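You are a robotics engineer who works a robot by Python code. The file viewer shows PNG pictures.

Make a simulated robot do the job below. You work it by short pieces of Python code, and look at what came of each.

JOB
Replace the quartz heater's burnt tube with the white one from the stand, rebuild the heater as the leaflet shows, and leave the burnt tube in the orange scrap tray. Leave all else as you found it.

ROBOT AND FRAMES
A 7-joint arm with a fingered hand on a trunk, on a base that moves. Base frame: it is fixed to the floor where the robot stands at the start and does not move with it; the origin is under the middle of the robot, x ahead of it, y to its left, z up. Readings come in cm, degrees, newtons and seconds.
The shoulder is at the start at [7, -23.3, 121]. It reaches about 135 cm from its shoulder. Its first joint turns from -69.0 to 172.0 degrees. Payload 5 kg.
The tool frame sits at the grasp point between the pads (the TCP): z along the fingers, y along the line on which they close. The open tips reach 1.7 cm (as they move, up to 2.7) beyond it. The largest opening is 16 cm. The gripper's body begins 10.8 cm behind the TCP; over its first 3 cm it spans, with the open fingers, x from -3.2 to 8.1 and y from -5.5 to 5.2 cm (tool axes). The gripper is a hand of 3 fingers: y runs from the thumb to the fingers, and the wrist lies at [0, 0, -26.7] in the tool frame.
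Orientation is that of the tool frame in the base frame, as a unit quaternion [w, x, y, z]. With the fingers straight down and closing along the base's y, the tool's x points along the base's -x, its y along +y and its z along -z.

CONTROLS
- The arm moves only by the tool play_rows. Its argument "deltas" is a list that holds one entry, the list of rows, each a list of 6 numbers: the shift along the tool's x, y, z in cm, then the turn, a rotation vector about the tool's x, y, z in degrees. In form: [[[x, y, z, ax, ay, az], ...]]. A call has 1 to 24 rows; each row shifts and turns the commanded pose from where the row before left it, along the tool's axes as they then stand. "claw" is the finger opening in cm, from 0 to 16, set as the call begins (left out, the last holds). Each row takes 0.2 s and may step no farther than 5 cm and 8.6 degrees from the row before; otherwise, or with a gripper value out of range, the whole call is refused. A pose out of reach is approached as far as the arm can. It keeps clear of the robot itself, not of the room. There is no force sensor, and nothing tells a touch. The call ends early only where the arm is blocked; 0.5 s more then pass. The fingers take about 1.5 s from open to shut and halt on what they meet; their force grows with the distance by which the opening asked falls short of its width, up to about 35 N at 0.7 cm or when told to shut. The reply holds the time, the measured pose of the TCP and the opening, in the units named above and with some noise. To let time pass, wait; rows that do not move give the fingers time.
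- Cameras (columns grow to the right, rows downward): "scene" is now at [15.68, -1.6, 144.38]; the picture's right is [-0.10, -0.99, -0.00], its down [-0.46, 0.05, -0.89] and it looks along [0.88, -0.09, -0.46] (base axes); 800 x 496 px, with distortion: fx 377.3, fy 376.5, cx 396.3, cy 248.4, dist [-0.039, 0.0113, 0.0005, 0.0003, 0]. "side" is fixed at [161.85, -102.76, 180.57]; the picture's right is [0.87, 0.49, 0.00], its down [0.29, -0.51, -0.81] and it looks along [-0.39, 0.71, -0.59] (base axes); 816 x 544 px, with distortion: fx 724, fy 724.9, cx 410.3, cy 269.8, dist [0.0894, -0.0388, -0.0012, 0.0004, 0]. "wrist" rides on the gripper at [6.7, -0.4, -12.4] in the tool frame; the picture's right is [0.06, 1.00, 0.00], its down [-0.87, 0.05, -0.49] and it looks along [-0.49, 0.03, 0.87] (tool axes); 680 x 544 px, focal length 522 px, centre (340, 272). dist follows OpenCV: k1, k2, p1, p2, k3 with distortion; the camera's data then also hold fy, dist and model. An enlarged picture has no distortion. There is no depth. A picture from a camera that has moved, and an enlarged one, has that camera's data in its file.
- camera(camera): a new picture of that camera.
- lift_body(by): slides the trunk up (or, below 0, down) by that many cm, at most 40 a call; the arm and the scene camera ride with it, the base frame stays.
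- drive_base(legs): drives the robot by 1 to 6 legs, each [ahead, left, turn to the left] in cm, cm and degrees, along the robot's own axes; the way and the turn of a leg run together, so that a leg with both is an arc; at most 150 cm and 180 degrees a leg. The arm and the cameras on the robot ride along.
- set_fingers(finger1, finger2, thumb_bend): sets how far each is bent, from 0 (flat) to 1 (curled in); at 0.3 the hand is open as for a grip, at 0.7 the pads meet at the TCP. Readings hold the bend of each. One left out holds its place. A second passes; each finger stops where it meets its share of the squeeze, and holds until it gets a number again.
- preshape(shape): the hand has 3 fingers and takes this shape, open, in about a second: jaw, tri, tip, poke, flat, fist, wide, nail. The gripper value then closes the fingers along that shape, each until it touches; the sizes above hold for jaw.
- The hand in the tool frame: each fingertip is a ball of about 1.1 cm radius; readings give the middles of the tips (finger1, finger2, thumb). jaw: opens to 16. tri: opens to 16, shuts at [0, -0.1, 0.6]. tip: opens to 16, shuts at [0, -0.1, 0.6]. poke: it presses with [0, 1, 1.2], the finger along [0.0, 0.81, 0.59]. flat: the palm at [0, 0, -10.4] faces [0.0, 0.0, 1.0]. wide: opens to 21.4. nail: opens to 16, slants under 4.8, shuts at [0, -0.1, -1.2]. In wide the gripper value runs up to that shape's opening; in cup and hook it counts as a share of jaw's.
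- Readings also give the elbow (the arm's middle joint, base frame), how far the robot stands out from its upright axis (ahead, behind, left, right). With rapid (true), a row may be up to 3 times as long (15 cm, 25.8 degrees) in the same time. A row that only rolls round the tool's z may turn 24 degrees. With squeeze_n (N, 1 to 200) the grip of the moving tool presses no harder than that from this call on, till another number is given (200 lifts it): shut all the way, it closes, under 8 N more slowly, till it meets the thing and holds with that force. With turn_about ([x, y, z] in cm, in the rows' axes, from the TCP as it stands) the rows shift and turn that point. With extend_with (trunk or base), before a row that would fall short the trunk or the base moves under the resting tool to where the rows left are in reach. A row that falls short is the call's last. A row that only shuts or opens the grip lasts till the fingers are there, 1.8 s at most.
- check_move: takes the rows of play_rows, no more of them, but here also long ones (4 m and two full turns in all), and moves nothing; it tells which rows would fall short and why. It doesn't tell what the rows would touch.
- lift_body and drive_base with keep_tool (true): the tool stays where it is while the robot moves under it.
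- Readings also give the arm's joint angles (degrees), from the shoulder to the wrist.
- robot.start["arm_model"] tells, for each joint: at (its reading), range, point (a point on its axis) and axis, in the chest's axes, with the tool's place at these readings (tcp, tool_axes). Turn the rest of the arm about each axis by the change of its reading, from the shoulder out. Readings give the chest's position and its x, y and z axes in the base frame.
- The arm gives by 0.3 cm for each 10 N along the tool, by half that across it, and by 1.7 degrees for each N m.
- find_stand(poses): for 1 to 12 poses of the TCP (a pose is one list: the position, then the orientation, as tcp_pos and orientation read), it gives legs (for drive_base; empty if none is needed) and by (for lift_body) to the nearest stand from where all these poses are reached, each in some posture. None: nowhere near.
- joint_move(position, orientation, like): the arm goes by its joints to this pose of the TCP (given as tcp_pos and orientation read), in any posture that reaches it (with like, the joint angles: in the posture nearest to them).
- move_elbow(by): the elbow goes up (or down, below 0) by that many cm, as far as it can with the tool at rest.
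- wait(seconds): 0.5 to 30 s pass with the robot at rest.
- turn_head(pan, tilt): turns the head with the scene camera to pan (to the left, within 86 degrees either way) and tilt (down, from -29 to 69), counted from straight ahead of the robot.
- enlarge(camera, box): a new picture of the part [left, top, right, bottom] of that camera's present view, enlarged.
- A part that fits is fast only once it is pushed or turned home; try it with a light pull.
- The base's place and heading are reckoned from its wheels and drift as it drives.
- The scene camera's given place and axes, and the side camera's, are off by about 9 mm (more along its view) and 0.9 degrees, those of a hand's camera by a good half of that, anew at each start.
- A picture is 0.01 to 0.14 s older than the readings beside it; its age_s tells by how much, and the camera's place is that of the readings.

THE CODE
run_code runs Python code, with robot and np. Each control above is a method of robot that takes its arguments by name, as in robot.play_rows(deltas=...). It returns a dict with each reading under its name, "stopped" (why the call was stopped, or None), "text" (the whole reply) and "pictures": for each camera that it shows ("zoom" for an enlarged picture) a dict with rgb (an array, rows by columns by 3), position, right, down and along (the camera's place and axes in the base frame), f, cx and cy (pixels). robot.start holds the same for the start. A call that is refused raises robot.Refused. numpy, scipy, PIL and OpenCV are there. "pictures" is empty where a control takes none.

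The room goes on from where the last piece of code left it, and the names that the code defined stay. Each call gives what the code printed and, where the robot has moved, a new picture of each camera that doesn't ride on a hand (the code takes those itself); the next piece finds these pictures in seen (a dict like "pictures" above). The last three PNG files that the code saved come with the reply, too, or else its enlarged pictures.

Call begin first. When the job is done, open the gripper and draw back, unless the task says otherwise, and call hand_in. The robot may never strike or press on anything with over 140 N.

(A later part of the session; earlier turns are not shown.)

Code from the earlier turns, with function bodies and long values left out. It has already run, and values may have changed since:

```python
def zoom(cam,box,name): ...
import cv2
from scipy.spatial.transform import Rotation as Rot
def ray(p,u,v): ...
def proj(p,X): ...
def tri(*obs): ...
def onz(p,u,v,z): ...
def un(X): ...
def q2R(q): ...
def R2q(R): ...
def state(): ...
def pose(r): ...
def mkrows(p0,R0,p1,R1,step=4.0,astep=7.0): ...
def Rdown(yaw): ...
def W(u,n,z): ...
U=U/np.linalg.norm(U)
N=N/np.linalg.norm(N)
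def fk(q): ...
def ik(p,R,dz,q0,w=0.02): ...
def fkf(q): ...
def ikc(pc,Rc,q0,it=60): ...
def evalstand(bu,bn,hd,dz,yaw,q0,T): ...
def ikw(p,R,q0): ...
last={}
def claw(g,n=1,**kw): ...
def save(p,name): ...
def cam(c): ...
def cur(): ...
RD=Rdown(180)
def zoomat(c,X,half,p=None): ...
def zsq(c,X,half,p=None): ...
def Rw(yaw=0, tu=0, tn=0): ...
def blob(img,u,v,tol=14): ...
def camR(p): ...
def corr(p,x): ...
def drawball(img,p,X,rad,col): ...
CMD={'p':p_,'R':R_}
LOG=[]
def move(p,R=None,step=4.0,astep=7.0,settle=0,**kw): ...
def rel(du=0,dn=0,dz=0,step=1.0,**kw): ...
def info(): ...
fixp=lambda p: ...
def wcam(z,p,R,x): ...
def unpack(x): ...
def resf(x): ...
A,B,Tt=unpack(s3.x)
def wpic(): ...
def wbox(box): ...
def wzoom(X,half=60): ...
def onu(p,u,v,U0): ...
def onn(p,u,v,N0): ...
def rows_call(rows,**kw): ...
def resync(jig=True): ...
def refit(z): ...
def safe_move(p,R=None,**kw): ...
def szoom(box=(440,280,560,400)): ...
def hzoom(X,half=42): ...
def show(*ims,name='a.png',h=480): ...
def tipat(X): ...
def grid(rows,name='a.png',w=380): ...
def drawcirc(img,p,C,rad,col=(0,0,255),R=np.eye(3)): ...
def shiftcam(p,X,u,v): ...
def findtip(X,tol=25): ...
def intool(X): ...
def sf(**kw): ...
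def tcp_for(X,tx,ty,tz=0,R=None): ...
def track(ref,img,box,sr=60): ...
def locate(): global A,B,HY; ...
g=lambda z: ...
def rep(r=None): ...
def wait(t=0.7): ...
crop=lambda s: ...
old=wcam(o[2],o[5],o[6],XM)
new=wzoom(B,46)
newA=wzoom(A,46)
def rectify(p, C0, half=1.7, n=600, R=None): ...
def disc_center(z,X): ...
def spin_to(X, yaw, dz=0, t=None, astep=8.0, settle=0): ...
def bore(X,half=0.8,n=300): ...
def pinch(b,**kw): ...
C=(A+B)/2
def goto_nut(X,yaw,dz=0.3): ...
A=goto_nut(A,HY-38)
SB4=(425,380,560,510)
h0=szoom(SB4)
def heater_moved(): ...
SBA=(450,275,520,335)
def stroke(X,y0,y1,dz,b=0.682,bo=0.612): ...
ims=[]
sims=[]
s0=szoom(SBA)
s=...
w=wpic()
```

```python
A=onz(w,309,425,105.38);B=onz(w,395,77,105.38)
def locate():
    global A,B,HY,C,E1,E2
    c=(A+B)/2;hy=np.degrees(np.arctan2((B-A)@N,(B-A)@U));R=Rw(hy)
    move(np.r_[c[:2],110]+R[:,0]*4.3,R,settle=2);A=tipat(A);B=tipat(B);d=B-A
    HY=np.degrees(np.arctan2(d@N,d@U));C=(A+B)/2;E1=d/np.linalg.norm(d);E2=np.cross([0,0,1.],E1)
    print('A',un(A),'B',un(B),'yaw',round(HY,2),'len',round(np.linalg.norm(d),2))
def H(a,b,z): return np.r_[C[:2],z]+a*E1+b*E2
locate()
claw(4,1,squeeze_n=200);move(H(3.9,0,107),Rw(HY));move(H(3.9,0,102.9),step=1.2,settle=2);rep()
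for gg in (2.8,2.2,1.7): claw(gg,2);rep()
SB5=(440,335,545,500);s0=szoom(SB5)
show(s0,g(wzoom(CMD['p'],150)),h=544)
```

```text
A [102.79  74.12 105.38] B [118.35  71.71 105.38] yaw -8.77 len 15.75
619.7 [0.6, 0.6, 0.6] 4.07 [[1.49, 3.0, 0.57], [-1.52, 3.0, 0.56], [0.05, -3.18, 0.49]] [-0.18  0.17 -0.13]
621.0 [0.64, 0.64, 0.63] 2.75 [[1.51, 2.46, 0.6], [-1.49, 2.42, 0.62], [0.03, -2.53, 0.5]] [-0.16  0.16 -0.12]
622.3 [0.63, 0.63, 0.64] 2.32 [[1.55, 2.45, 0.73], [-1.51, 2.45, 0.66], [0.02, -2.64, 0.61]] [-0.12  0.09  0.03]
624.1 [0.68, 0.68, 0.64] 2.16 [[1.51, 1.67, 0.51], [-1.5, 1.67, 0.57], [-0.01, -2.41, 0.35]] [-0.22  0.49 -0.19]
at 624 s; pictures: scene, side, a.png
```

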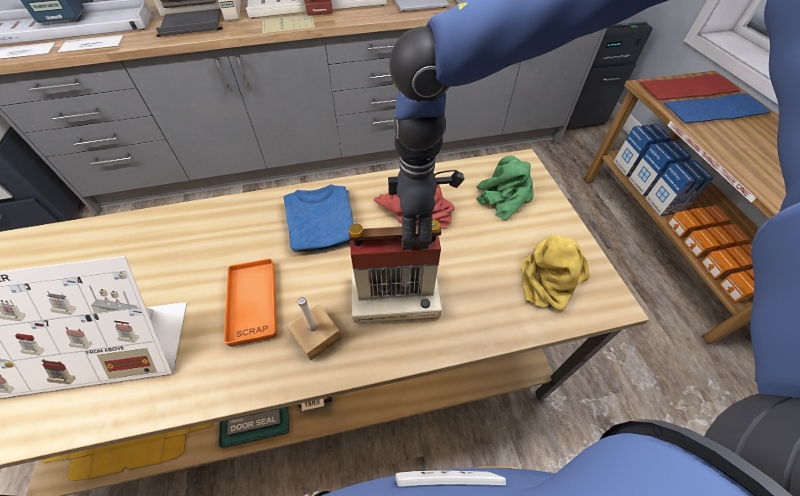

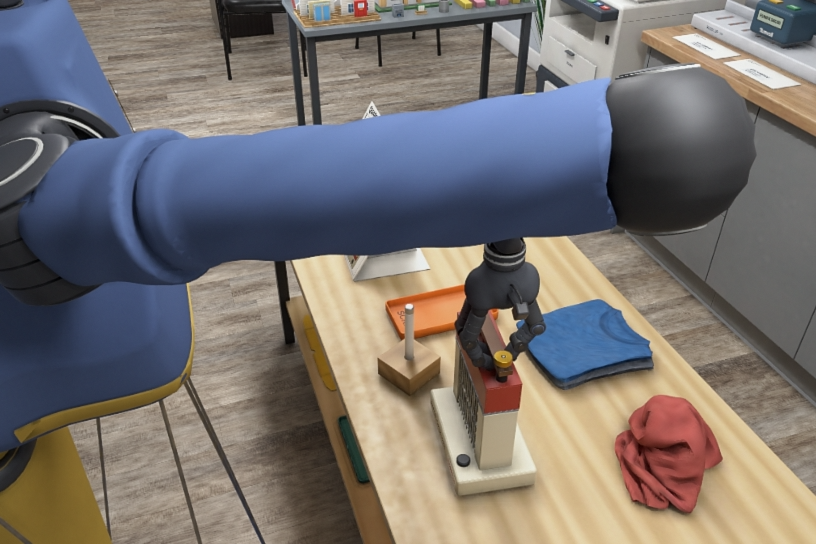

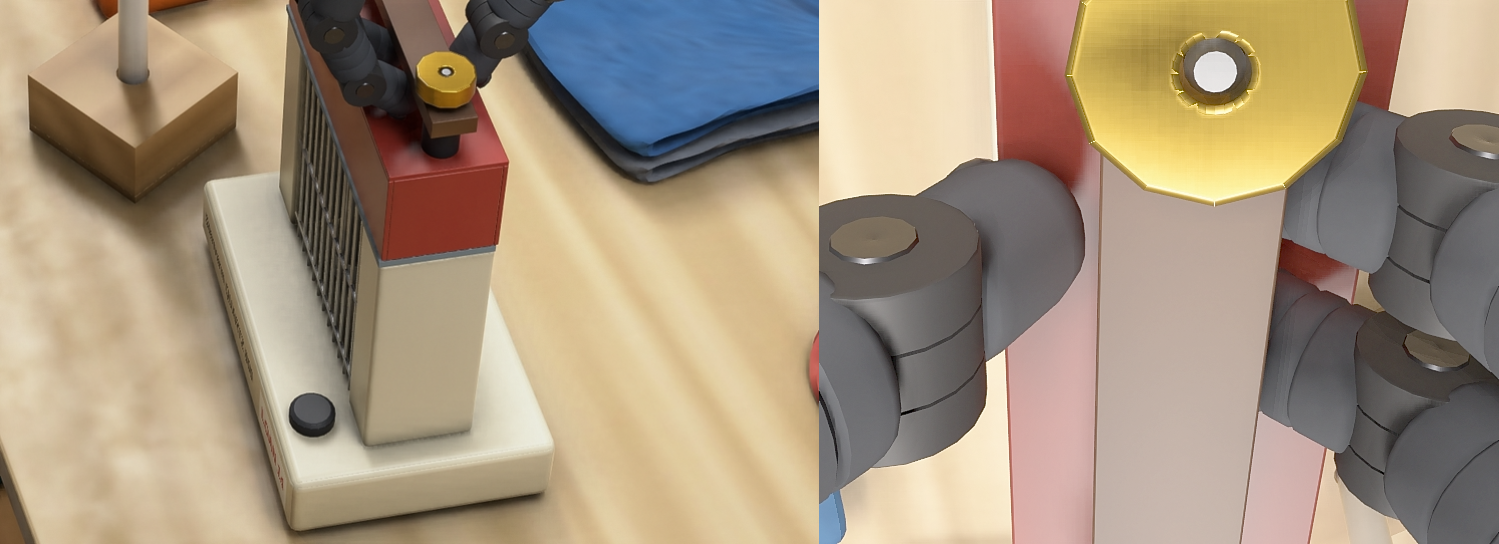

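```python
def rep(r=None):
    r=r or last['r'];p,R=pose(r)
    print(r['time'],'z %.2f'%CMD['p'][2],r['bend'],r['finger_gap'],r['fingertips'],un(p-CMD['p']),un(np.degrees(Rot.from_matrix(R@CMD['R'].T).as_rotvec())))
rep()
for k in range(8):
    rel(dz=0.2,step=0.1,settle=2);rep();s=szoom(SB5)
    tb=track(s0,s,(280,385,345,445),30);tn=track(s0,s,(420,55,475,100),30);tc=track(s0,s,(470,150,520,260),30);print('    base',tb,'nut',tn,'cover',tc)
    if abs(tb[1])+abs(tb[0])>2 or abs(tn[1])+abs(tn[0])>5: break
show(s,g(wzoom(CMD['p'],150)),h=544)
```

```text
624.1 z 102.90 [0.68, 0.68, 0.64] 2.16 [[1.51, 1.67, 0.51], [-1.5, 1.67, 0.57], [-0.01, -2.41, 0.35]] [-0.22  0.49 -0.19] [ 1.12 -0.14  0.15]
625.0 z 103.10 [0.68, 0.68, 0.64] 2.14 [[1.51, 1.67, 0.51], [-1.5, 1.67, 0.57], [-0.01, -2.41, 0.35]] [-0.22  0.47 -0.38] [ 1.01 -0.18  0.15]
    base (0, 0, 1.0) nut (0, 0, 1.0) cover (0, 0, 1.0)
626.4 z 103.30 [0.66, 0.66, 0.66] 1.71 [[1.55, 1.99, 0.64], [-1.47, 1.93, 0.57], [-0.02, -2.14, 0.49]] [-0.26  0.22 -0.11] [-0.07  0.22  0.15]
    base (-1, 0, 1.0) nut (-1, 1, 0.95) cover (-1, 0, 0.99)
627.7 z 103.50 [0.66, 0.67, 0.66] 1.83 [[1.48, 1.78, 0.66], [-1.53, 1.77, 0.49], [0.02, -1.77, 0.39]] [-0.23  0.17  0.45] [-0.07  0.22  0.15]
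    base (-1, 0, 1.0) nut (-1, 1, 0.92) cover (-1, 0, 0.99)
629.0 z 103.70 [0.66, 0.66, 0.66] 1.73 [[1.47, 1.99, 0.66], [-1.39, 1.91, 0.58], [0.03, -1.85, 0.52]] [-0.14  0.27  0.44] [-0.18  0.19  0.15]
    base (-1, 0, 1.0) nut (-1, 1, 0.9) cover (-1, 0, 0.99)
630.1 z 103.90 [0.67, 0.67, 0.66] 1.86 [[1.44, 1.8, 0.51], [-1.54, 1.86, 0.49], [0.04, -1.93, 0.41]] [-0.26  0.14  0.61] [-0.18  0.19  0.15]
    base (-1, 0, 1.0) nut (-2, 0, 0.84) cover (-1, 0, 0.99)
631.3 z 104.10 [0.66, 0.66, 0.66] 1.74 [[1.45, 2.0, 0.53], [-1.4, 2.06, 0.68], [-0.04, -1.75, 0.4]] [-0.23  0.31  0.67] [-0.07  0.22  0.15]
    base (-1, 0, 1.0) nut (-2, 1, 0.73) cover (-1, 0, 0.99)
632.6 z 104.30 [0.69, 0.68, 0.67] 1.73 [[1.49, 1.52, 0.33], [-1.56, 1.51, 0.42], [0.0, -1.25, 0.11]] [-0.17  0.12  0.87] [-0.07  0.22  0.15]
    base (-1, 0, 1.0) nut (-2, 1, 0.72) cover (-1, 0, 0.99)
633.9 z 104.50 [0.67, 0.67, 0.66] 1.91 [[1.47, 1.79, 0.59], [-1.51, 1.83, 0.54], [0.02, -1.68, 0.27]] [-0.16  0.14  0.64] [-0.14  0.08  0.15]
    base (-1, 0, 1.0) nut (-2, 1, 0.73) cover (-1, 0, 0.99)
at 634 s; pictures: scene, side, a.png
```

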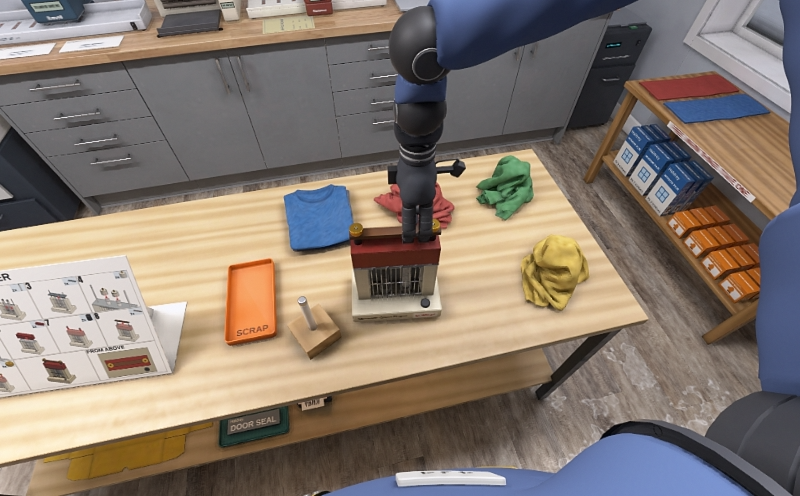

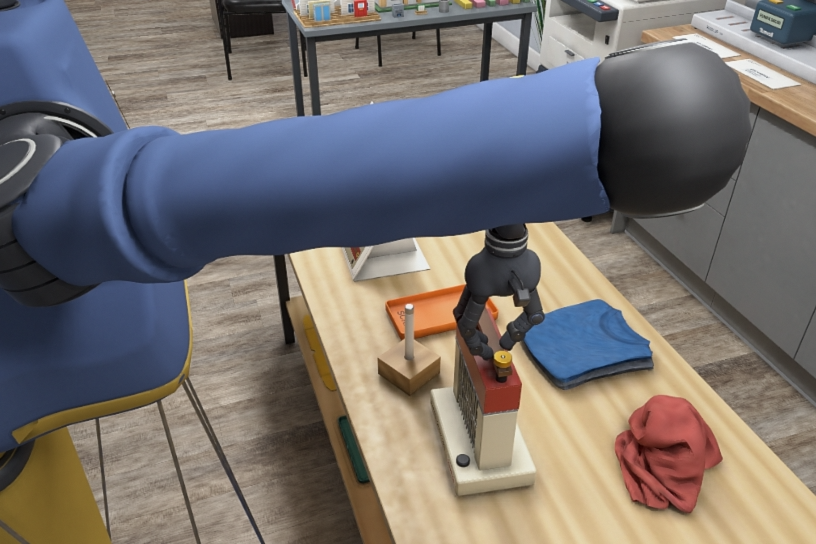

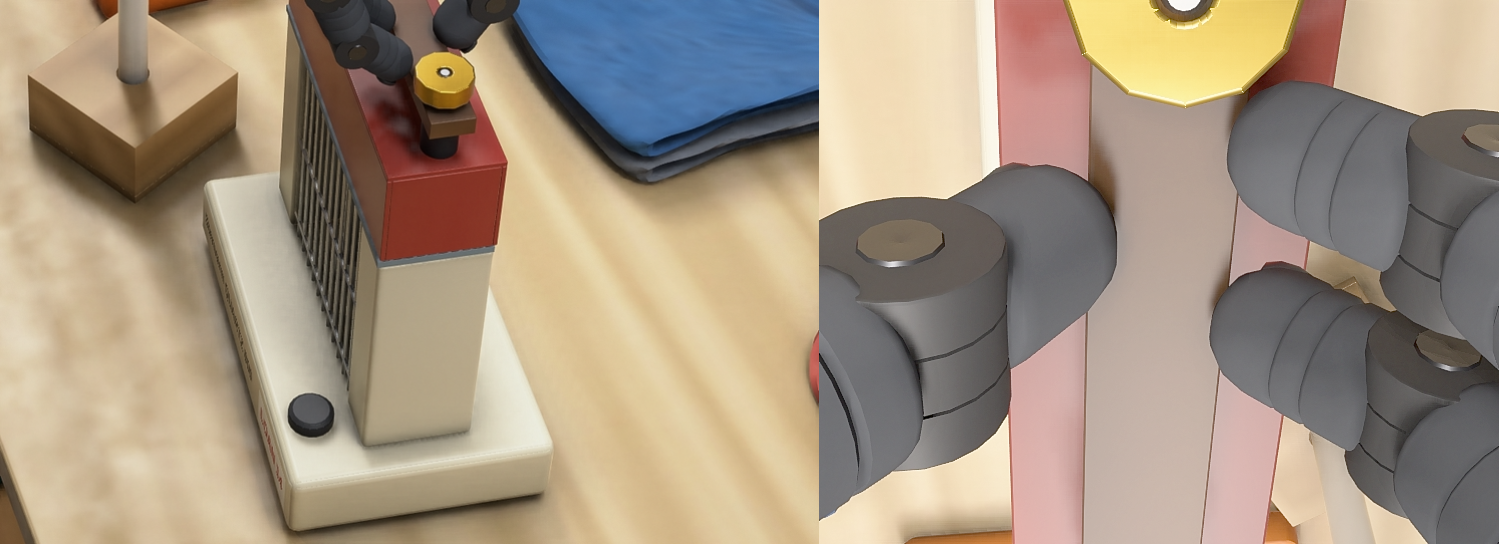

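```python
claw(5,2);rel(dz=4);claw(8,1);locate()
def nutpic(X):
    z=wzoom(X,64)
    c=disc_center(z,X)
    return z,c
def nutfit(z,c,dbg=False):
    n=500;half=1.7;im=rectify(z,c,half,n);s=n/2/half
    gr=cv2.cvtColor(im,cv2.COLOR_RGB2GRAY).astype(np.float32)
    # centre of the bore's outer bevel: radial edge from the bright top face
    th=np.radians(np.arange(0,360,2.));rr=np.arange(0.30,0.60,0.004)
    def pol(cx,cy,rr): return cv2.remap(gr,(cx+np.outer(np.cos(th),rr)*s).astype(np.float32),(cy-np.outer(np.sin(th),rr)*s).astype(np.float32),cv2.INTER_LINEAR)
    cx=cy=(n-1)/2
    for it in range(3):
        P=pol(cx,cy,rr);ref=np.median(P[:,-12:],1,keepdims=True)
        dev=np.abs(P-ref)>0.07*ref+4
        dev[:,-12:]=False
        re=np.array([rr[np.nonzero(d)[0].max()] if d.any() else np.nan for d in dev])
        ok=np.isfinite(re)
        for j in range(4):
            M=np.stack([np.ones(ok.sum()),np.cos(th[ok]),np.sin(th[ok])],1);co=np.linalg.lstsq(M,re[ok],rcond=None)[0]
            fit=co[0]+co[1]*np.cos(th)+co[2]*np.sin(th);ok=np.isfinite(re)&(re>fit-0.008)&(re<fit+0.03)
        cx+=co[1]*s;cy-=co[2]*s
    prof=np.clip(np.nan_to_num(re-fit),-0.05,0.0)
    off=np.array([(cx-(n-1)/2)/s,-(cy-(n-1)/2)/s])
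    d=un(c-z['position']);t=d[:2]/-d[2];h=off@t/(t@t)
    return prof-prof.mean(),h,off@[-t[1],t[0]]/np.linalg.norm(t),im
def relang(p,ref):
    cc=np.array([np.dot(p,np.roll(ref,k)) for k in range(180)])/np.linalg.norm(p)/np.linalg.norm(ref)
    k=cc.argmax();return (2*k+180)%360-180,round(cc[k],2)
REFP,h,l,_=nutfit(old,disc_center(old,W(119.46,73.22,105.38)));print('B at start',h,l)
for nm,z,X in (('B later',new,W(119.59,72.81,105.38)),('A at start',newA,W(103.83,73.92,105.38))):
    p,h,l,_=nutfit(z,disc_center(z,X));print(nm,relang(p,REFP),round(h,3),round(l,3))
ims=[]
for nm,X in (('A',A),('B',B)):
    move(tcp_for(X,0.77,0.02,3,Rw(HY)),Rw(HY));move(tcp_for(X,0.77,0.02,0.5,Rw(HY)),settle=2)
    z,c=nutpic(X);p,h,l,im=nutfit(z,c);print(nm,'now',relang(p,REFP),round(h,3),round(l,3));ims.append(im);rel(dz=3)
show(*ims)
```

```text
A [102.74  74.11 105.38] B [118.3   71.66 105.38] yaw -8.96 len 15.75
B at start 0.07631962197728549 -0.004650592060220324
B later (np.int64(174), np.float64(0.77)) 0.04 -0.004
A at start (np.int64(-4), np.float64(0.93)) 0.073 -0.005
A now (np.int64(-142), np.float64(0.76)) 0.056 -0.001
B now (np.int64(170), np.float64(0.89)) 0.032 0.001
at 645 s; pictures: scene, side, a.png
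```

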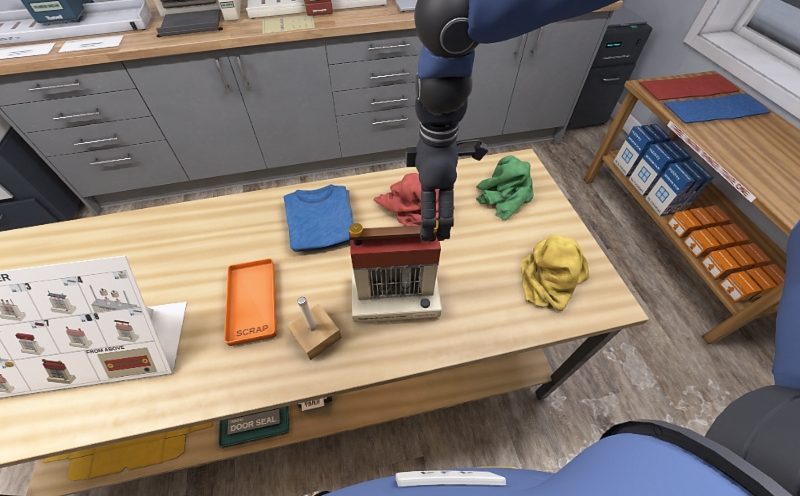

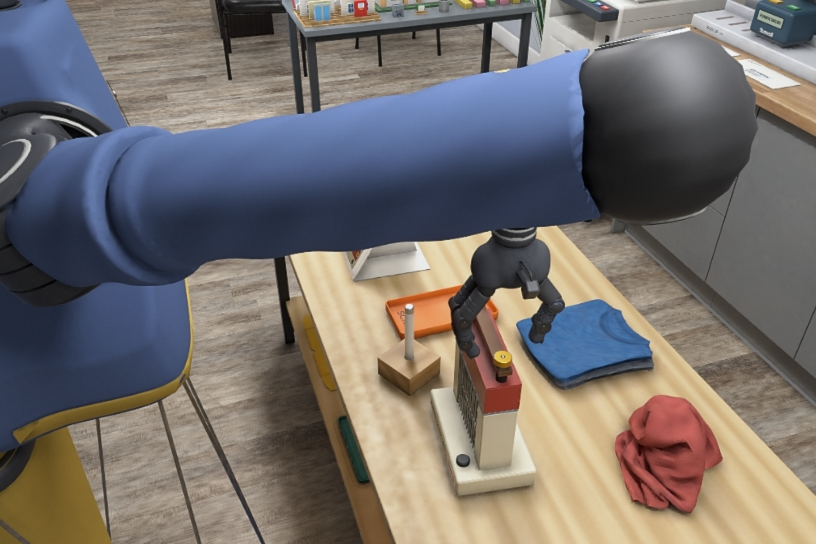

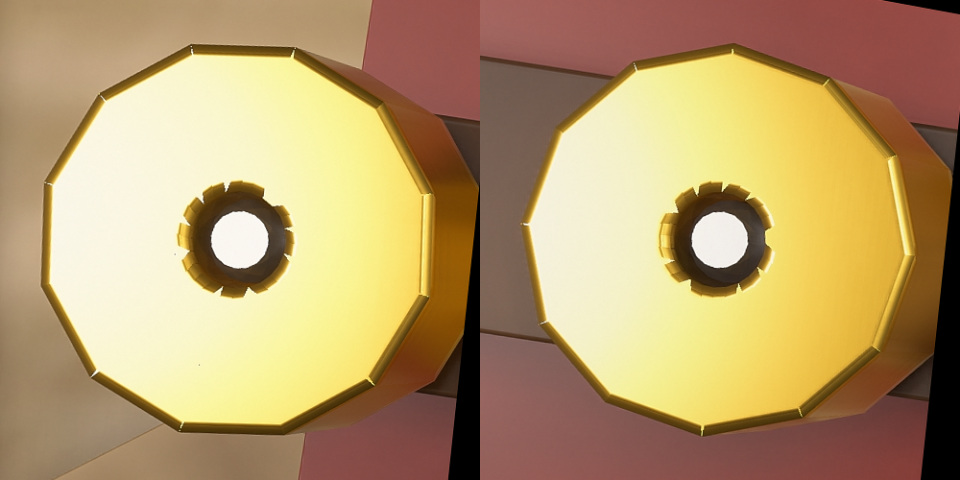

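```python
def heater_ref():
    global h0
    h0=szoom(SB4)
def heater_moved():
    s=szoom(SB4);return max(np.abs(track(h0,s,(130,50,200,140),30)[:2]).max(),np.abs(track(h0,s,(240,330,320,400),30)[:2]).max())
def nutstate(X):
    z,c=nutpic(X);p,h,l,im=nutfit(z,c);a,sc=relang(p,REFP);return c,int(a),sc,round(h,3),im
def ok_state():
    r=last['r'];t=r['fingertips'];e=np.array(r['tcp_pos'])-CMD['p']
    return t[0][1]>1.6 and -2.6<t[2][1]<-1.8 and e[2]<0.6 and np.linalg.norm(e[:2])<0.45
def cstroke(X,y0,y1,dz=0.3,bs=(0.64,0.66,0.675),verbose=False):
    spin_to(X,HY+y0,dz=X[2]+dz-CMD['p'][2],settle=2)
    X=tipat(X);move(tcp_for(X,0.77,0.02,dz),settle=1)
    good=True
    for b in bs:
        pinch(b)
        if verbose: rep()
    good=ok_state()
    n=int(np.ceil(abs(y1-y0)/16))
    for y in np.linspace(y0,y1,n+1)[1:]:
        if not good: break
        spin_to(X,HY+y,astep=5.5);good=ok_state()
        if verbose: rep()
    if not good: rep()
    pinch(0.655);pinch(0.612)
    return X,good
claw(4,1,squeeze_n=200);pinch(0.61,finger2=0.3);wait(1)
A=goto_nut(A,HY-10);heater_ref();print(nutstate(A)[1:4])
for k in range(3):
    A,good=cstroke(A,-42,6,verbose=(k==0));st=nutstate(A);m=heater_moved();print(k,good,st[1:4],'heater px',m)
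    if not good or m>2: break
show(st[4])
```

```text
at [102.8   73.95 105.38] [ 0.8  -0.01  0.3 ]
(-142, np.float64(0.75), np.float64(0.054))
654.4 z 105.68 [0.64, 0.3, 0.64] 3.4 [[1.5, 2.29, 0.6], [-1.39, 9.05, 0.61], [0.06, -2.42, 0.46]] [-0.18  0.2   0.06] [ 0.23 -0.02  0.09]
655.6 z 105.68 [0.65, 0.3, 0.65] 2.91 [[1.53, 2.02, 0.77], [-1.39, 9.05, 0.61], [0.01, -2.12, 0.47]] [-0.06  0.21  0.08] [0.01 0.11 0.09]
656.9 z 105.68 [0.65, 0.3, 0.65] 3.0 [[1.53, 2.02, 0.77], [-1.39, 9.05, 0.61], [-0.08, -2.23, 0.5]] [-0.17  0.17 -0.03] [-0.    0.    0.09]
658.1 z 105.68 [0.64, 0.3, 0.68] 2.94 [[1.49, 2.17, 0.84], [-1.39, 9.05, 0.61], [-0.05, -1.93, 0.72]] [-0.19  0.44  0.1 ] [-0.11 -0.01  0.08]
658.1 z 105.68 [0.64, 0.3, 0.68] 2.94 [[1.49, 2.17, 0.84], [-1.39, 9.05, 0.61], [-0.05, -1.93, 0.72]] [-0.19  0.44  0.1 ] [-0.11 -0.01  0.08]
0 False (-142, np.float64(0.85), np.float64(0.041)) heater px 0
at 660 s; pictures: scene, side, a.png
```

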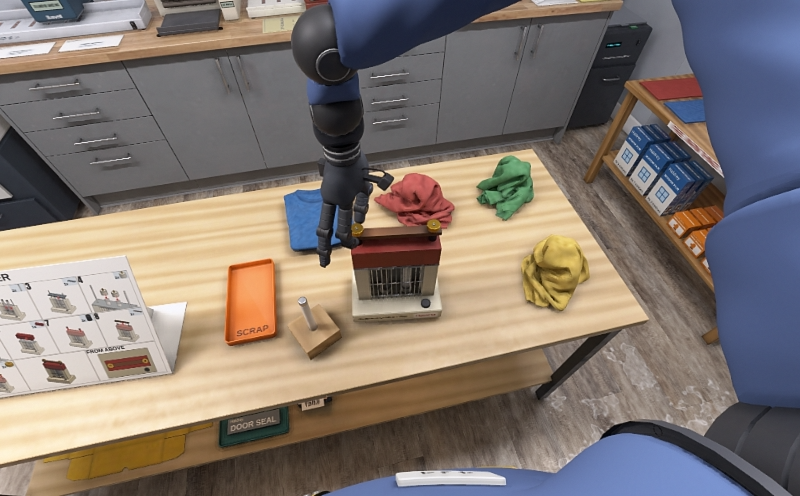

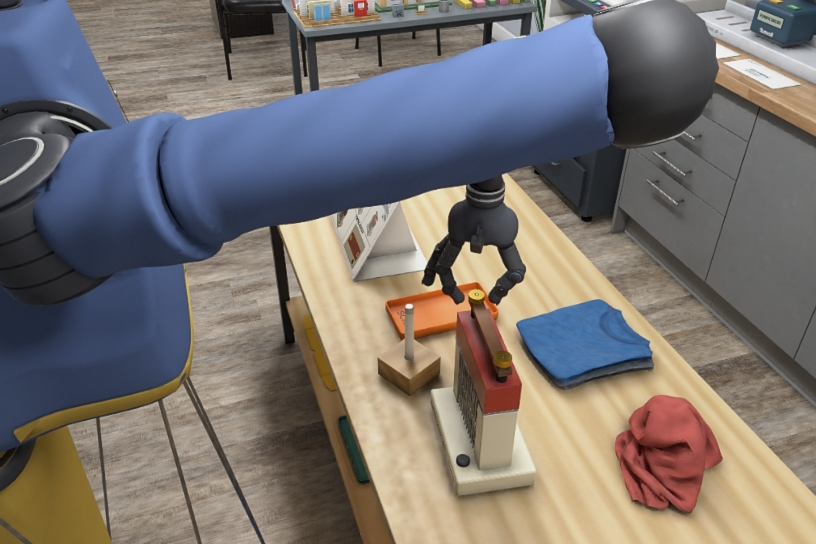

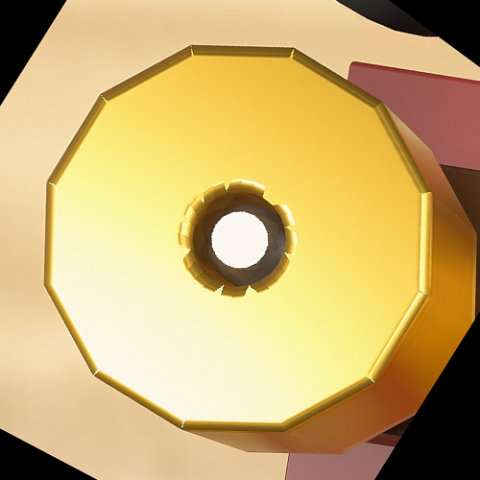

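```python
rel(dz=3);LOG.clear()
p,R=CMD['p'].copy(),CMD['R'].copy();rr=np.random.RandomState(2)
for k in range(16):
    move(p+rr.uniform(-.7,.7,3)+[0,0,.7],Rot.from_rotvec(np.radians(rr.uniform(-2.5,2.5,3))).as_matrix()@R,settle=1)
move(p,R);m=np.mean(LOG,0);print(un(m[:3]),un(m[3:]))
CMD['p']=CMD['p']+m[:3];CMD['R']=Rot.from_rotvec(np.radians(m[3:])).as_matrix()@CMD['R'];A=A+m[:3]*[1,1,0];B=B+m[:3]*[1,1,0]
def pinch2(bf,bt):
    r=robot.set_fingers(finger1=float(bf),thumb_bend=float(bt));last['r']=r;return r
def cstroke(X,y0,y1,dz=0.3,bs=((0.64,0.64),(0.66,0.66),(0.68,0.668)),verbose=False):
    spin_to(X,HY+y0,dz=X[2]+dz-CMD['p'][2],settle=2)
    X=tipat(X);move(tcp_for(X,0.77,0.02,dz),settle=1)
    for b in bs:
        pinch2(*b)
        if verbose: rep()
    good=ok_state()
    n=int(np.ceil(abs(y1-y0)/16))
    for y in np.linspace(y0,y1,n+1)[1:]:
        if not good: break
        spin_to(X,HY+y,astep=5.5);good=ok_state()
        if verbose: rep()
    if not good: rep()
    pinch(0.652);pinch(0.612)
    return X,good
A=goto_nut(A,HY-10);print(nutstate(A)[1:4])
for k in range(3):
    A,good=cstroke(A,-42,6,verbose=True);st=nutstate(A);m=heater_moved();print(k,good,st[1:4],'heater px',m)
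    if not good or m>2: break
show(st[4])
```

```text
[-0.16  0.19  0.01] [ 0.07  0.03 -0.06]
at [102.7   74.15 105.38] [0.86 0.04 0.3 ]
(-142, np.float64(0.74), np.float64(0.053))
682.3 z 105.68 [0.64, 0.3, 0.64] 3.45 [[1.48, 2.3, 0.68], [-1.39, 9.05, 0.61], [0.02, -2.4, 0.45]] [-0.11  0.08  0.11] [-0.01 -0.11  0.09]
683.4 z 105.68 [0.65, 0.3, 0.67] 2.91 [[1.49, 2.12, 0.76], [-1.39, 9.05, 0.61], [0.02, -2.06, 0.61]] [0.01 0.15 0.03] [-0.01 -0.11  0.09]
684.7 z 105.68 [0.65, 0.3, 0.66] 2.99 [[1.49, 2.12, 0.76], [-1.39, 9.05, 0.61], [0.02, -2.06, 0.61]] [ 0.01  0.13 -0.02] [-0.01 -0.11  0.09]
685.8 z 105.68 [0.65, 0.3, 0.66] 2.96 [[1.55, 1.96, 0.73], [-1.39, 9.05, 0.61], [-0.01, -2.27, 0.61]] [-0.    0.08  0.03] [ 0.    0.   -0.33]
686.8 z 105.68 [0.65, 0.3, 0.66] 2.9 [[1.45, 1.89, 0.68], [-1.39, 9.05, 0.61], [-0.01, -2.27, 0.61]] [ 0.01  0.01 -0.13] [-0.25  0.07 -0.33]
687.8 z 105.68 [0.65, 0.3, 0.65] 3.03 [[1.49, 1.89, 0.74], [-1.39, 9.05, 0.61], [0.08, -2.41, 0.54]] [ 0.03 -0.06 -0.03] [-0.25  0.03 -0.37]
0 True (-156, np.float64(0.78), np.float64(0.05)) heater px 0
693.1 z 105.68 [0.64, 0.3, 0.64] 3.48 [[1.42, 2.32, 0.59], [-1.39, 9.05, 0.61], [0.07, -2.42, 0.51]] [-0.03  0.09 -0.1 ] [-0.11  0.12 -0.07]
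694.4 z 105.68 [0.65, 0.3, 0.66] 2.96 [[1.43, 2.12, 0.68], [-1.39, 9.05, 0.61], [0.04, -2.09, 0.54]] [-0.02  0.14 -0.1 ] [-0.11  0.12 -0.16]
695.6 z 105.68 [0.65, 0.3, 0.66] 3.09 [[1.51, 1.92, 0.73], [-1.39, 9.05, 0.61], [-0.02, -2.28, 0.65]] [-0.07  0.06 -0.06] [-0.22  0.13 -0.16]
696.6 z 105.68 [0.65, 0.3, 0.66] 2.89 [[1.45, 1.99, 0.67], [-1.39, 9.05, 0.61], [-0.04, -2.1, 0.5]] [-0.07  0.02  0.06] [-0.11 -0.01 -0.24]
697.6 z 105.68 [0.64, 0.3, 0.66] 3.07 [[1.52, 2.06, 0.76], [-1.39, 9.05, 0.61], [-0.02, -2.16, 0.61]] [ 0.04  0.05 -0.11] [-0.22 -0.05 -0.01]
698.6 z 105.68 [0.65, 0.3, 0.65] 2.92 [[1.51, 2.09, 0.84], [-1.39, 9.05, 0.61], [0.02, -2.27, 0.51]] [-0.05 -0.05  0.  ] [-0.25  0.03 -0.01]
1 True (-156, np.float64(0.78), np.float64(0.051)) heater px 0
704.2 z 105.68 [0.64, 0.3, 0.64] 3.5 [[1.55, 2.33, 0.8], [-1.39, 9.05, 0.61], [-0.02, -2.48, 0.5]] [-0.03  0.16  0.05] [-0.11  0.01  0.09]
706.0 z 105.68 [0.65, 0.3, 0.63] 3.01 [[1.48, 2.08, 0.61], [-1.39, 9.05, 0.61], [-0.01, -2.24, 0.3]] [ 0.    0.13 -0.07] [-0.1   0.24  0.01]
707.2 z 105.68 [0.65, 0.3, 0.63] 3.09 [[1.54, 1.8, 0.84], [-1.39, 9.05, 0.61], [0.0, -2.51, 0.52]] [-0.13 -0.11  0.09] [-0.33  0.25  0.09]
708.3 z 105.68 [0.65, 0.3, 0.64] 2.91 [[1.42, 1.97, 0.92], [-1.39, 9.05, 0.61], [-0.04, -2.21, 0.33]] [0.12 0.03 0.18] [-0.24  0.21 -0.33]
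710.0 z 105.68 [0.64, 0.3, 0.64] 3.01 [[1.57, 1.96, 0.88], [-1.39, 9.05, 0.61], [-0.04, -2.21, 0.33]] [-0.15  0.13  0.1 ] [-0.14  0.09 -0.52]
711.1 z 105.68 [0.64, 0.3, 0.64] 2.9 [[1.57, 1.96, 0.88], [-1.39, 9.05, 0.61], [-0.03, -2.07, 0.34]] [0.01 0.1  0.06] [-0.07 -0.15 -0.22]
2 True (-156, np.float64(0.79), np.float64(0.05)) heater px 0
at 713 s; pictures: scene, side, a.png
```

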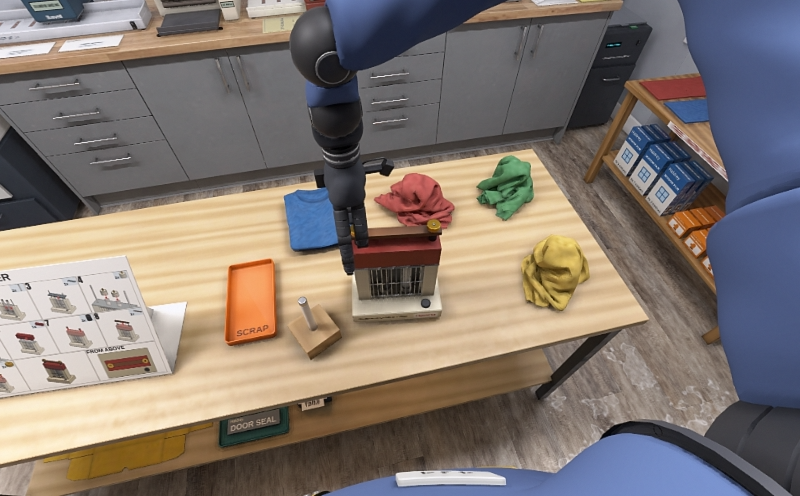

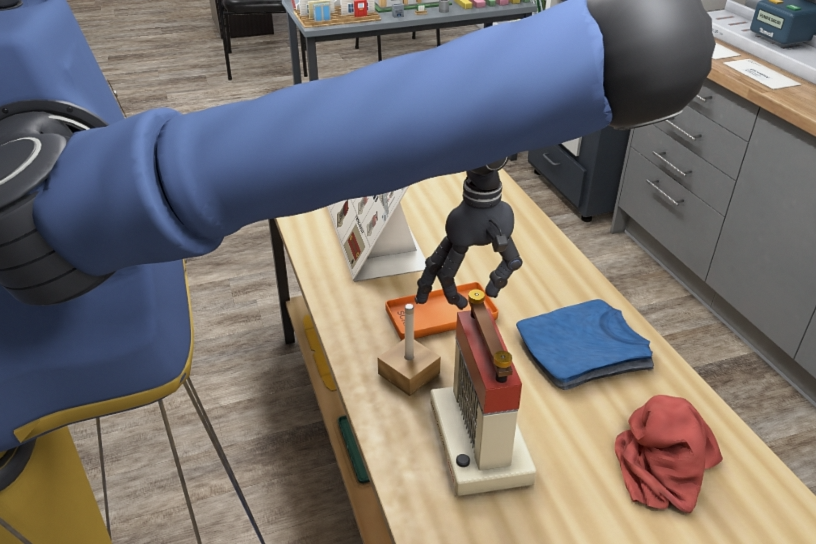

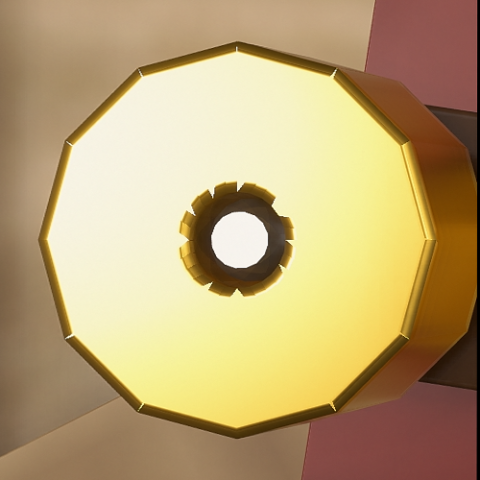

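```python
rel(dz=5);claw(6,1)
safe_move(W(95,68,112),RD);safe_move(W(90,67,101),RD,settle=2)
def tubeat(X):
    z=wzoom(X,60);u,v=proj(z,X);img=z['rgb']
    gg=((img.min(2)>150)&(np.ptp(img.astype(int),axis=2)<16)).astype(np.uint8);gg=cv2.morphologyEx(gg,cv2.MORPH_OPEN,np.ones((15,15),np.uint8))
    n,lab,st,ce=cv2.connectedComponentsWithStats(gg)
    c=[(np.hypot(ce[i][0]-u,ce[i][1]-v),i) for i in range(1,n) if 2000<st[i,4]<60000 and st[i,4]>0.68*st[i,2]*st[i,3] and st[i,3]<1.2*st[i,2]]
    i=min(c)[1];return z,ce[i][0],ce[i][1]
ob=[]
for t in [(90,67,101),(86,67,99),(92,67,98),(89,70,99),(89,64,99)]:
    move(W(*t),settle=2);ob.append(tubeat(Tt))
Tt,e=tri(*ob);print(un(Tt),e)
move(W(90,67,100),settle=2)
show(wpic(),ob[2][0])
```

```text
[89.12 66.71 94.13] [0.04, 0.03, 0.03, 0.07, 0.03]
at 727 s; pictures: scene, side, a.png
```

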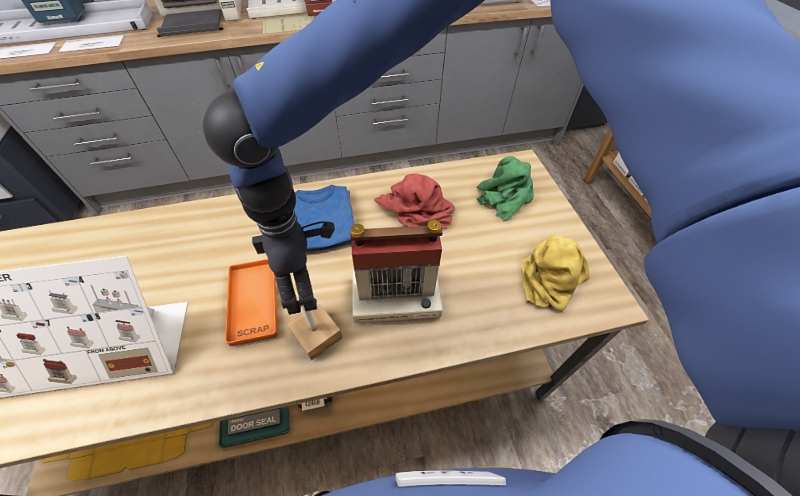

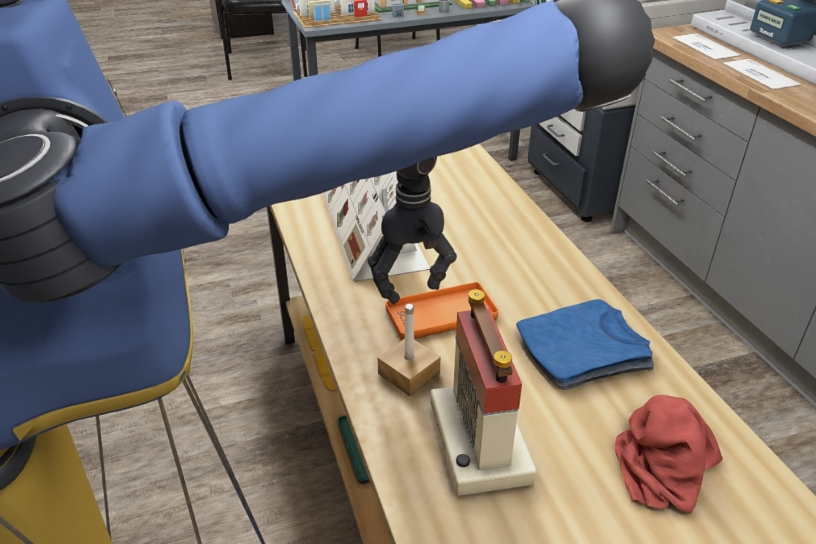

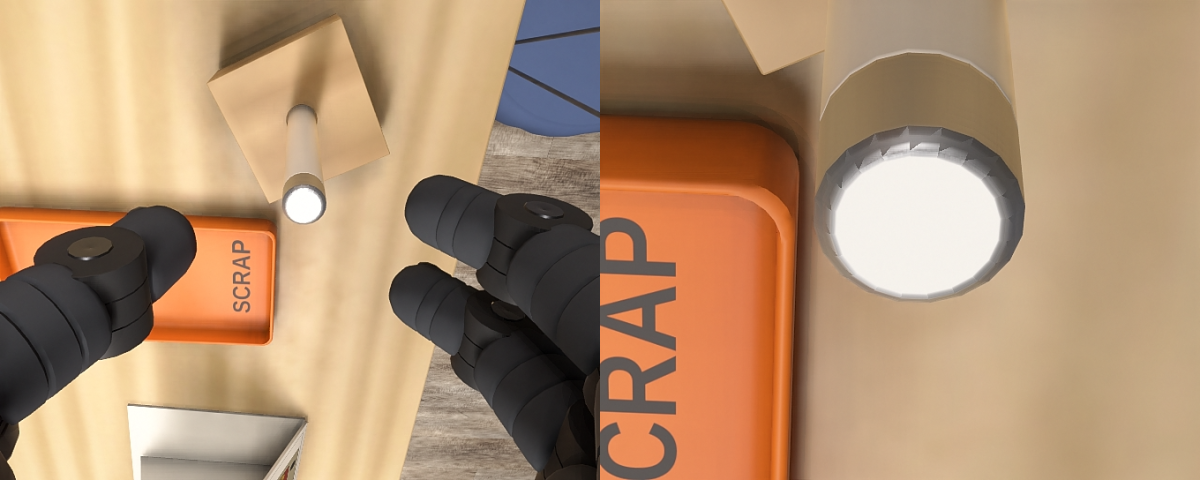

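```python
claw(4,1,squeeze_n=200);pinch(0.62,finger2=0.45);wait(0.7)
move(tcp_for(Tt,0.78,0.01,2.5));move(tcp_for(Tt,0.78,0.01,-1.0),step=0.8,settle=2)
ST=(370,280,450,395);s0=szoom(ST);ims=[s0]
for b in (0.655,0.668,0.676,0.684):
    pinch(b);rep()
ims.append(szoom(ST));w0=wzoom(CMD['p'],110)
for k in range(3):
    rel(dz=0.4,step=0.2,settle=2);rep()
ims.append(szoom(ST));w1=wzoom(CMD['p'],110)
show(*[s['rgb'][:,200:620] for s in ims],g(w0),g(w1))
```

```text
733.6 z 93.13 [0.65, 0.45, 0.64] 3.08 [[1.51, 2.07, 0.73], [-1.5, 6.01, 0.6], [-0.04, -2.2, 0.51]] [ 0.03  0.1  -0.12] [-0.11 -0.04 -0.1 ]
734.5 z 93.13 [0.66, 0.45, 0.65] 2.7 [[1.52, 1.96, 0.7], [-1.5, 6.01, 0.6], [0.05, -2.01, 0.55]] [ 0.03  0.1  -0.12] [-0.11 -0.04 -0.1 ]
735.8 z 93.13 [0.67, 0.45, 0.68] 2.21 [[1.49, 1.63, 0.52], [-1.5, 6.01, 0.6], [0.04, -1.74, 0.55]] [ 0.03  0.1  -0.12] [-0.11 -0.04 -0.1 ]
736.7 z 93.13 [0.66, 0.45, 0.7] 1.84 [[1.47, 1.78, 0.9], [-1.5, 6.01, 0.6], [0.02, -1.36, 0.87]] [0.07 0.28 0.16] [-0.11 -0.04 -0.1 ]
737.6 z 93.53 [0.67, 0.45, 0.7] 1.71 [[1.49, 1.61, 0.83], [-1.5, 6.01, 0.6], [-0.05, -1.17, 0.84]] [-0.06  0.12 -0.07] [-0.11 -0.04 -0.1 ]
738.5 z 93.93 [0.67, 0.45, 0.7] 1.71 [[1.49, 1.61, 0.83], [-1.5, 6.01, 0.6], [-0.05, -1.17, 0.84]] [-0.12  0.09 -0.11] [-0.11 -0.04 -0.1 ]
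739.4 z 94.33 [0.67, 0.45, 0.7] 1.68 [[1.49, 1.61, 0.83], [-1.5, 6.01, 0.6], [-0.05, -1.17, 0.84]] [-0.23  0.12 -0.06] [-0.11 -0.04 -0.1 ]
at 739 s; pictures: scene, side, a.png
```

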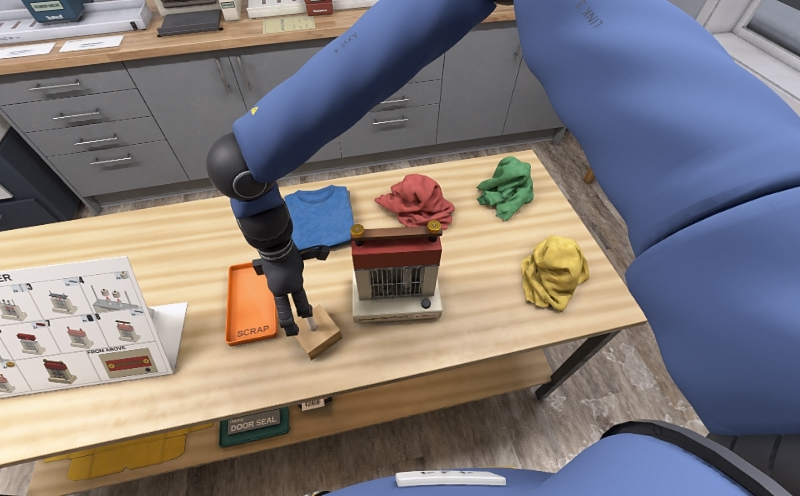

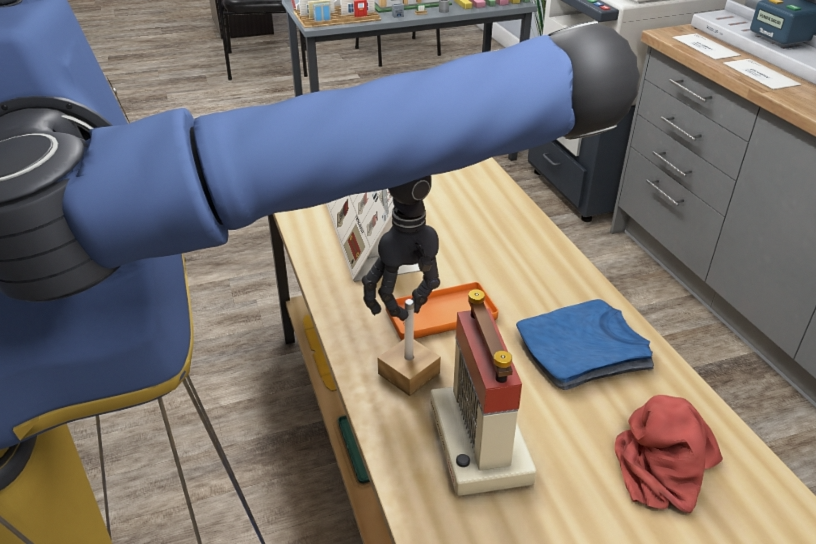

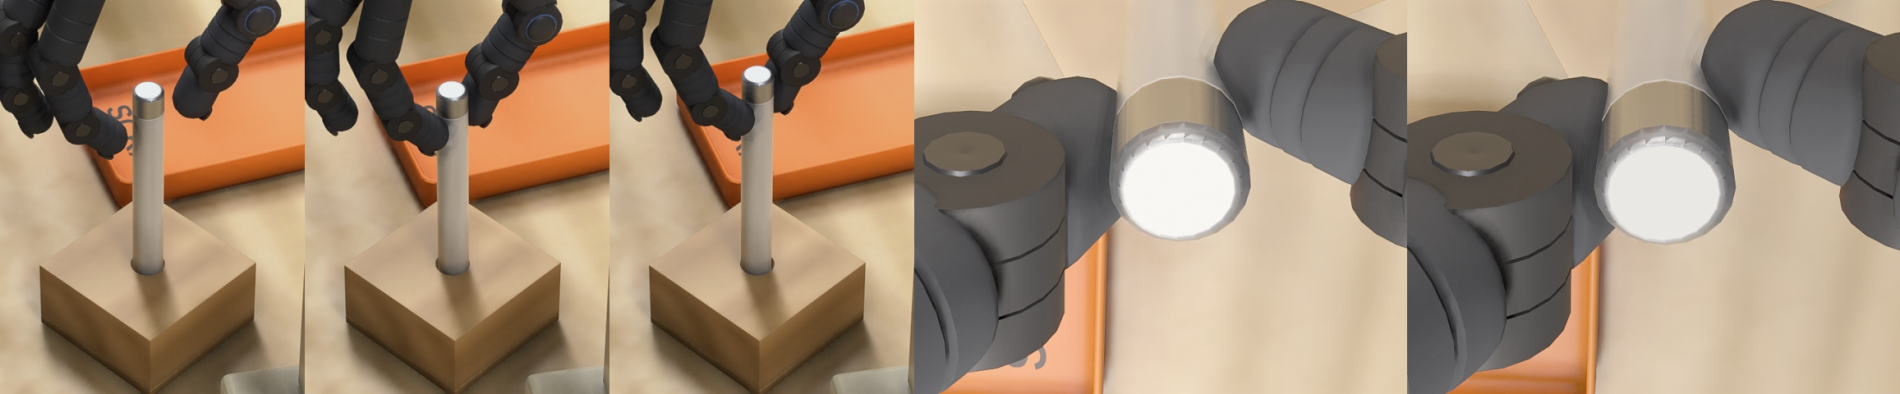

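```python
wait(15);rep();w2=wzoom(CMD['p'],110);print(track(w1,w2,(290,190,440,330),30))
rel(dz=-1.0,step=0.2,settle=2);rep()
pinch(0.672);rep();pinch(0.655);rep();pinch(0.61);rep()
s=szoom(ST);print(track(s0,s,(380,110,430,170),30),track(s0,s,(260,340,400,500),30))
rel(dz=4)
show(g(w2),s)
```

```text
754.4 z 94.33 [0.67, 0.45, 0.7] 1.64 [[1.49, 1.61, 0.83], [-1.5, 6.01, 0.6], [-0.05, -1.17, 0.84]] [-0.22  0.12 -0.07] [-0.11 -0.04 -0.1 ]
(6, -4, 1.0)
756.0 z 93.33 [0.67, 0.45, 0.7] 1.64 [[1.49, 1.61, 0.83], [-1.5, 6.01, 0.6], [-0.05, -1.17, 0.84]] [-0.08  0.18 -0.12] [-0.11 -0.04 -0.1 ]
757.2 z 93.33 [0.67, 0.45, 0.67] 2.44 [[1.53, 1.65, 0.62], [-1.5, 6.01, 0.6], [-0.01, -1.78, 0.46]] [-0.09  0.17 -0.11] [-0.11 -0.04 -0.1 ]
758.1 z 93.33 [0.65, 0.45, 0.65] 3.09 [[1.42, 2.08, 0.66], [-1.5, 6.01, 0.6], [0.02, -2.33, 0.5]] [-0.09  0.17 -0.11] [-0.11 -0.04 -0.1 ]
759.0 z 93.33 [0.61, 0.45, 0.61] 4.6 [[1.57, 2.96, 0.8], [-1.5, 6.01, 0.6], [-0.03, -2.99, 0.49]] [-0.09  0.17 -0.11] [-0.11 -0.04 -0.1 ]
(-2, 1, 0.98) (0, 0, 1.0)
at 760 s; pictures: scene, side, a.png
```

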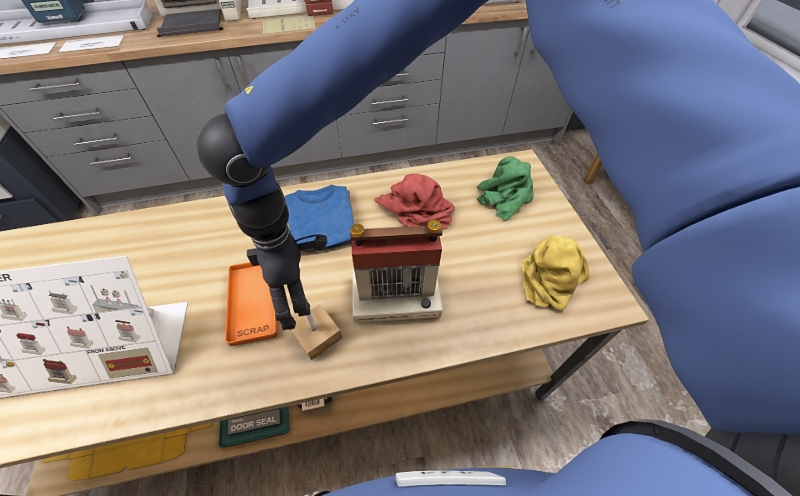

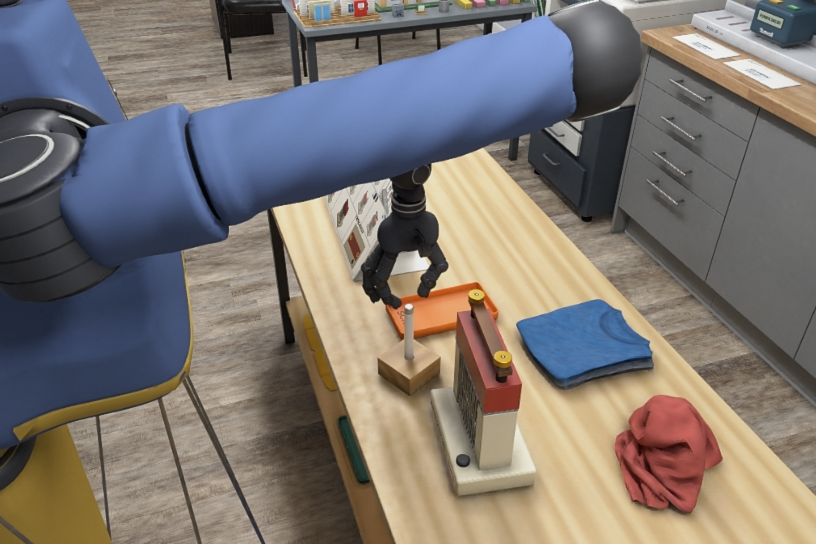

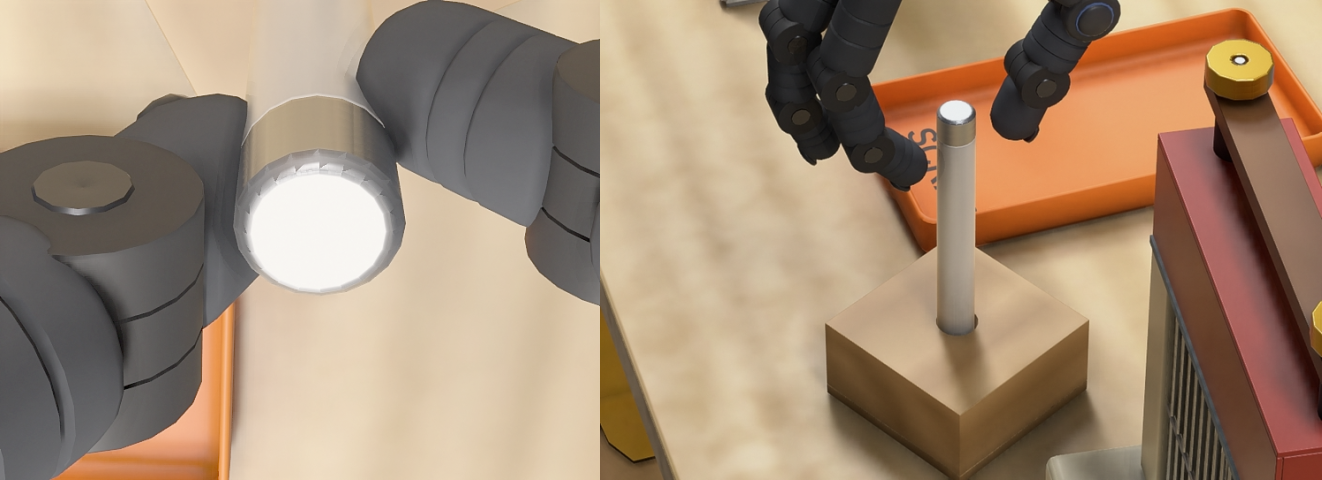

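```python
rel(dz=10,step=3);safe_move(W(100,73,112),Rw(HY));pinch(0.61,finger2=0.3);wait(0.7)
A=goto_nut(A,HY-10);heater_ref();print(nutstate(A)[1:4])
def firm():
    t=last['r']['fingertips'];return t[2][2]>0.72 and t[0][2]>0.72
def fstroke(X,y0,y1,dz=0.3,verbose=False,b=0.68,sub=12):
    spin_to(X,HY+y0,dz=X[2]+dz-CMD['p'][2],settle=2)
    X=tipat(X);move(tcp_for(X,0.77,0.02,dz),settle=1)
    for bb in (0.64,0.66,b):
        pinch(bb)
        if verbose: rep()
    good=ok_state()
    n=int(np.ceil(abs(y1-y0)/sub))
    for y in np.linspace(y0,y1,n+1)[1:]:
        if not good: break
        spin_to(X,HY+y,astep=6,settle=1);good=ok_state()
        if verbose:
            rep()
            try: print('      ',nutstate(X)[1:4])
            except Exception as e: pass
    if not good: rep()
    pinch(0.655);pinch(0.612)
    return X,good
for k in range(2):
    A,good=fstroke(A,-40,8,verbose=True);st=nutstate(A);m=heater_moved();print(k,good,st[1:4],'heater px',m)
    if not good or m>2: break
show(st[4])
```

```text
at [102.72  74.05 105.38] [0.81 0.06 0.3 ]
(-156, np.float64(0.74), np.float64(0.05))
772.0 z 105.68 [0.64, 0.29, 0.64] 3.48 [[1.58, 2.31, 0.65], [-1.47, 9.11, 0.65], [-0.03, -2.39, 0.52]] [ 0.03  0.22 -0.06] [-0.12 -0.11  0.03]
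773.3 z 105.68 [0.65, 0.29, 0.65] 2.94 [[1.47, 1.95, 0.65], [-1.47, 9.11, 0.65], [0.08, -2.22, 0.47]] [ 0.03  0.21 -0.06] [-0.12 -0.11  0.03]
774.3 z 105.68 [0.63, 0.29, 0.69] 2.91 [[1.48, 2.29, 0.86], [-1.47, 9.11, 0.65], [-0.01, -1.83, 0.67]] [0.15 0.28 0.13] [-0.01 -0.23  0.03]
775.2 z 105.68 [0.63, 0.29, 0.69] 2.81 [[1.54, 2.32, 0.92], [-1.47, 9.11, 0.65], [-0.01, -1.78, 0.6]] [0.11 0.33 0.26] [ 0.12 -0.11 -0.28]
       (-154, np.float64(0.84), np.float64(0.047))
775.2 z 105.68 [0.63, 0.29, 0.69] 2.81 [[1.54, 2.32, 0.92], [-1.47, 9.11, 0.65], [-0.01, -1.78, 0.6]] [0.11 0.33 0.26] [ 0.12 -0.11 -0.28]
0 False (-154, np.float64(0.83), np.float64(0.039)) heater px 0
at 777 s; pictures: scene, side, a.png
```

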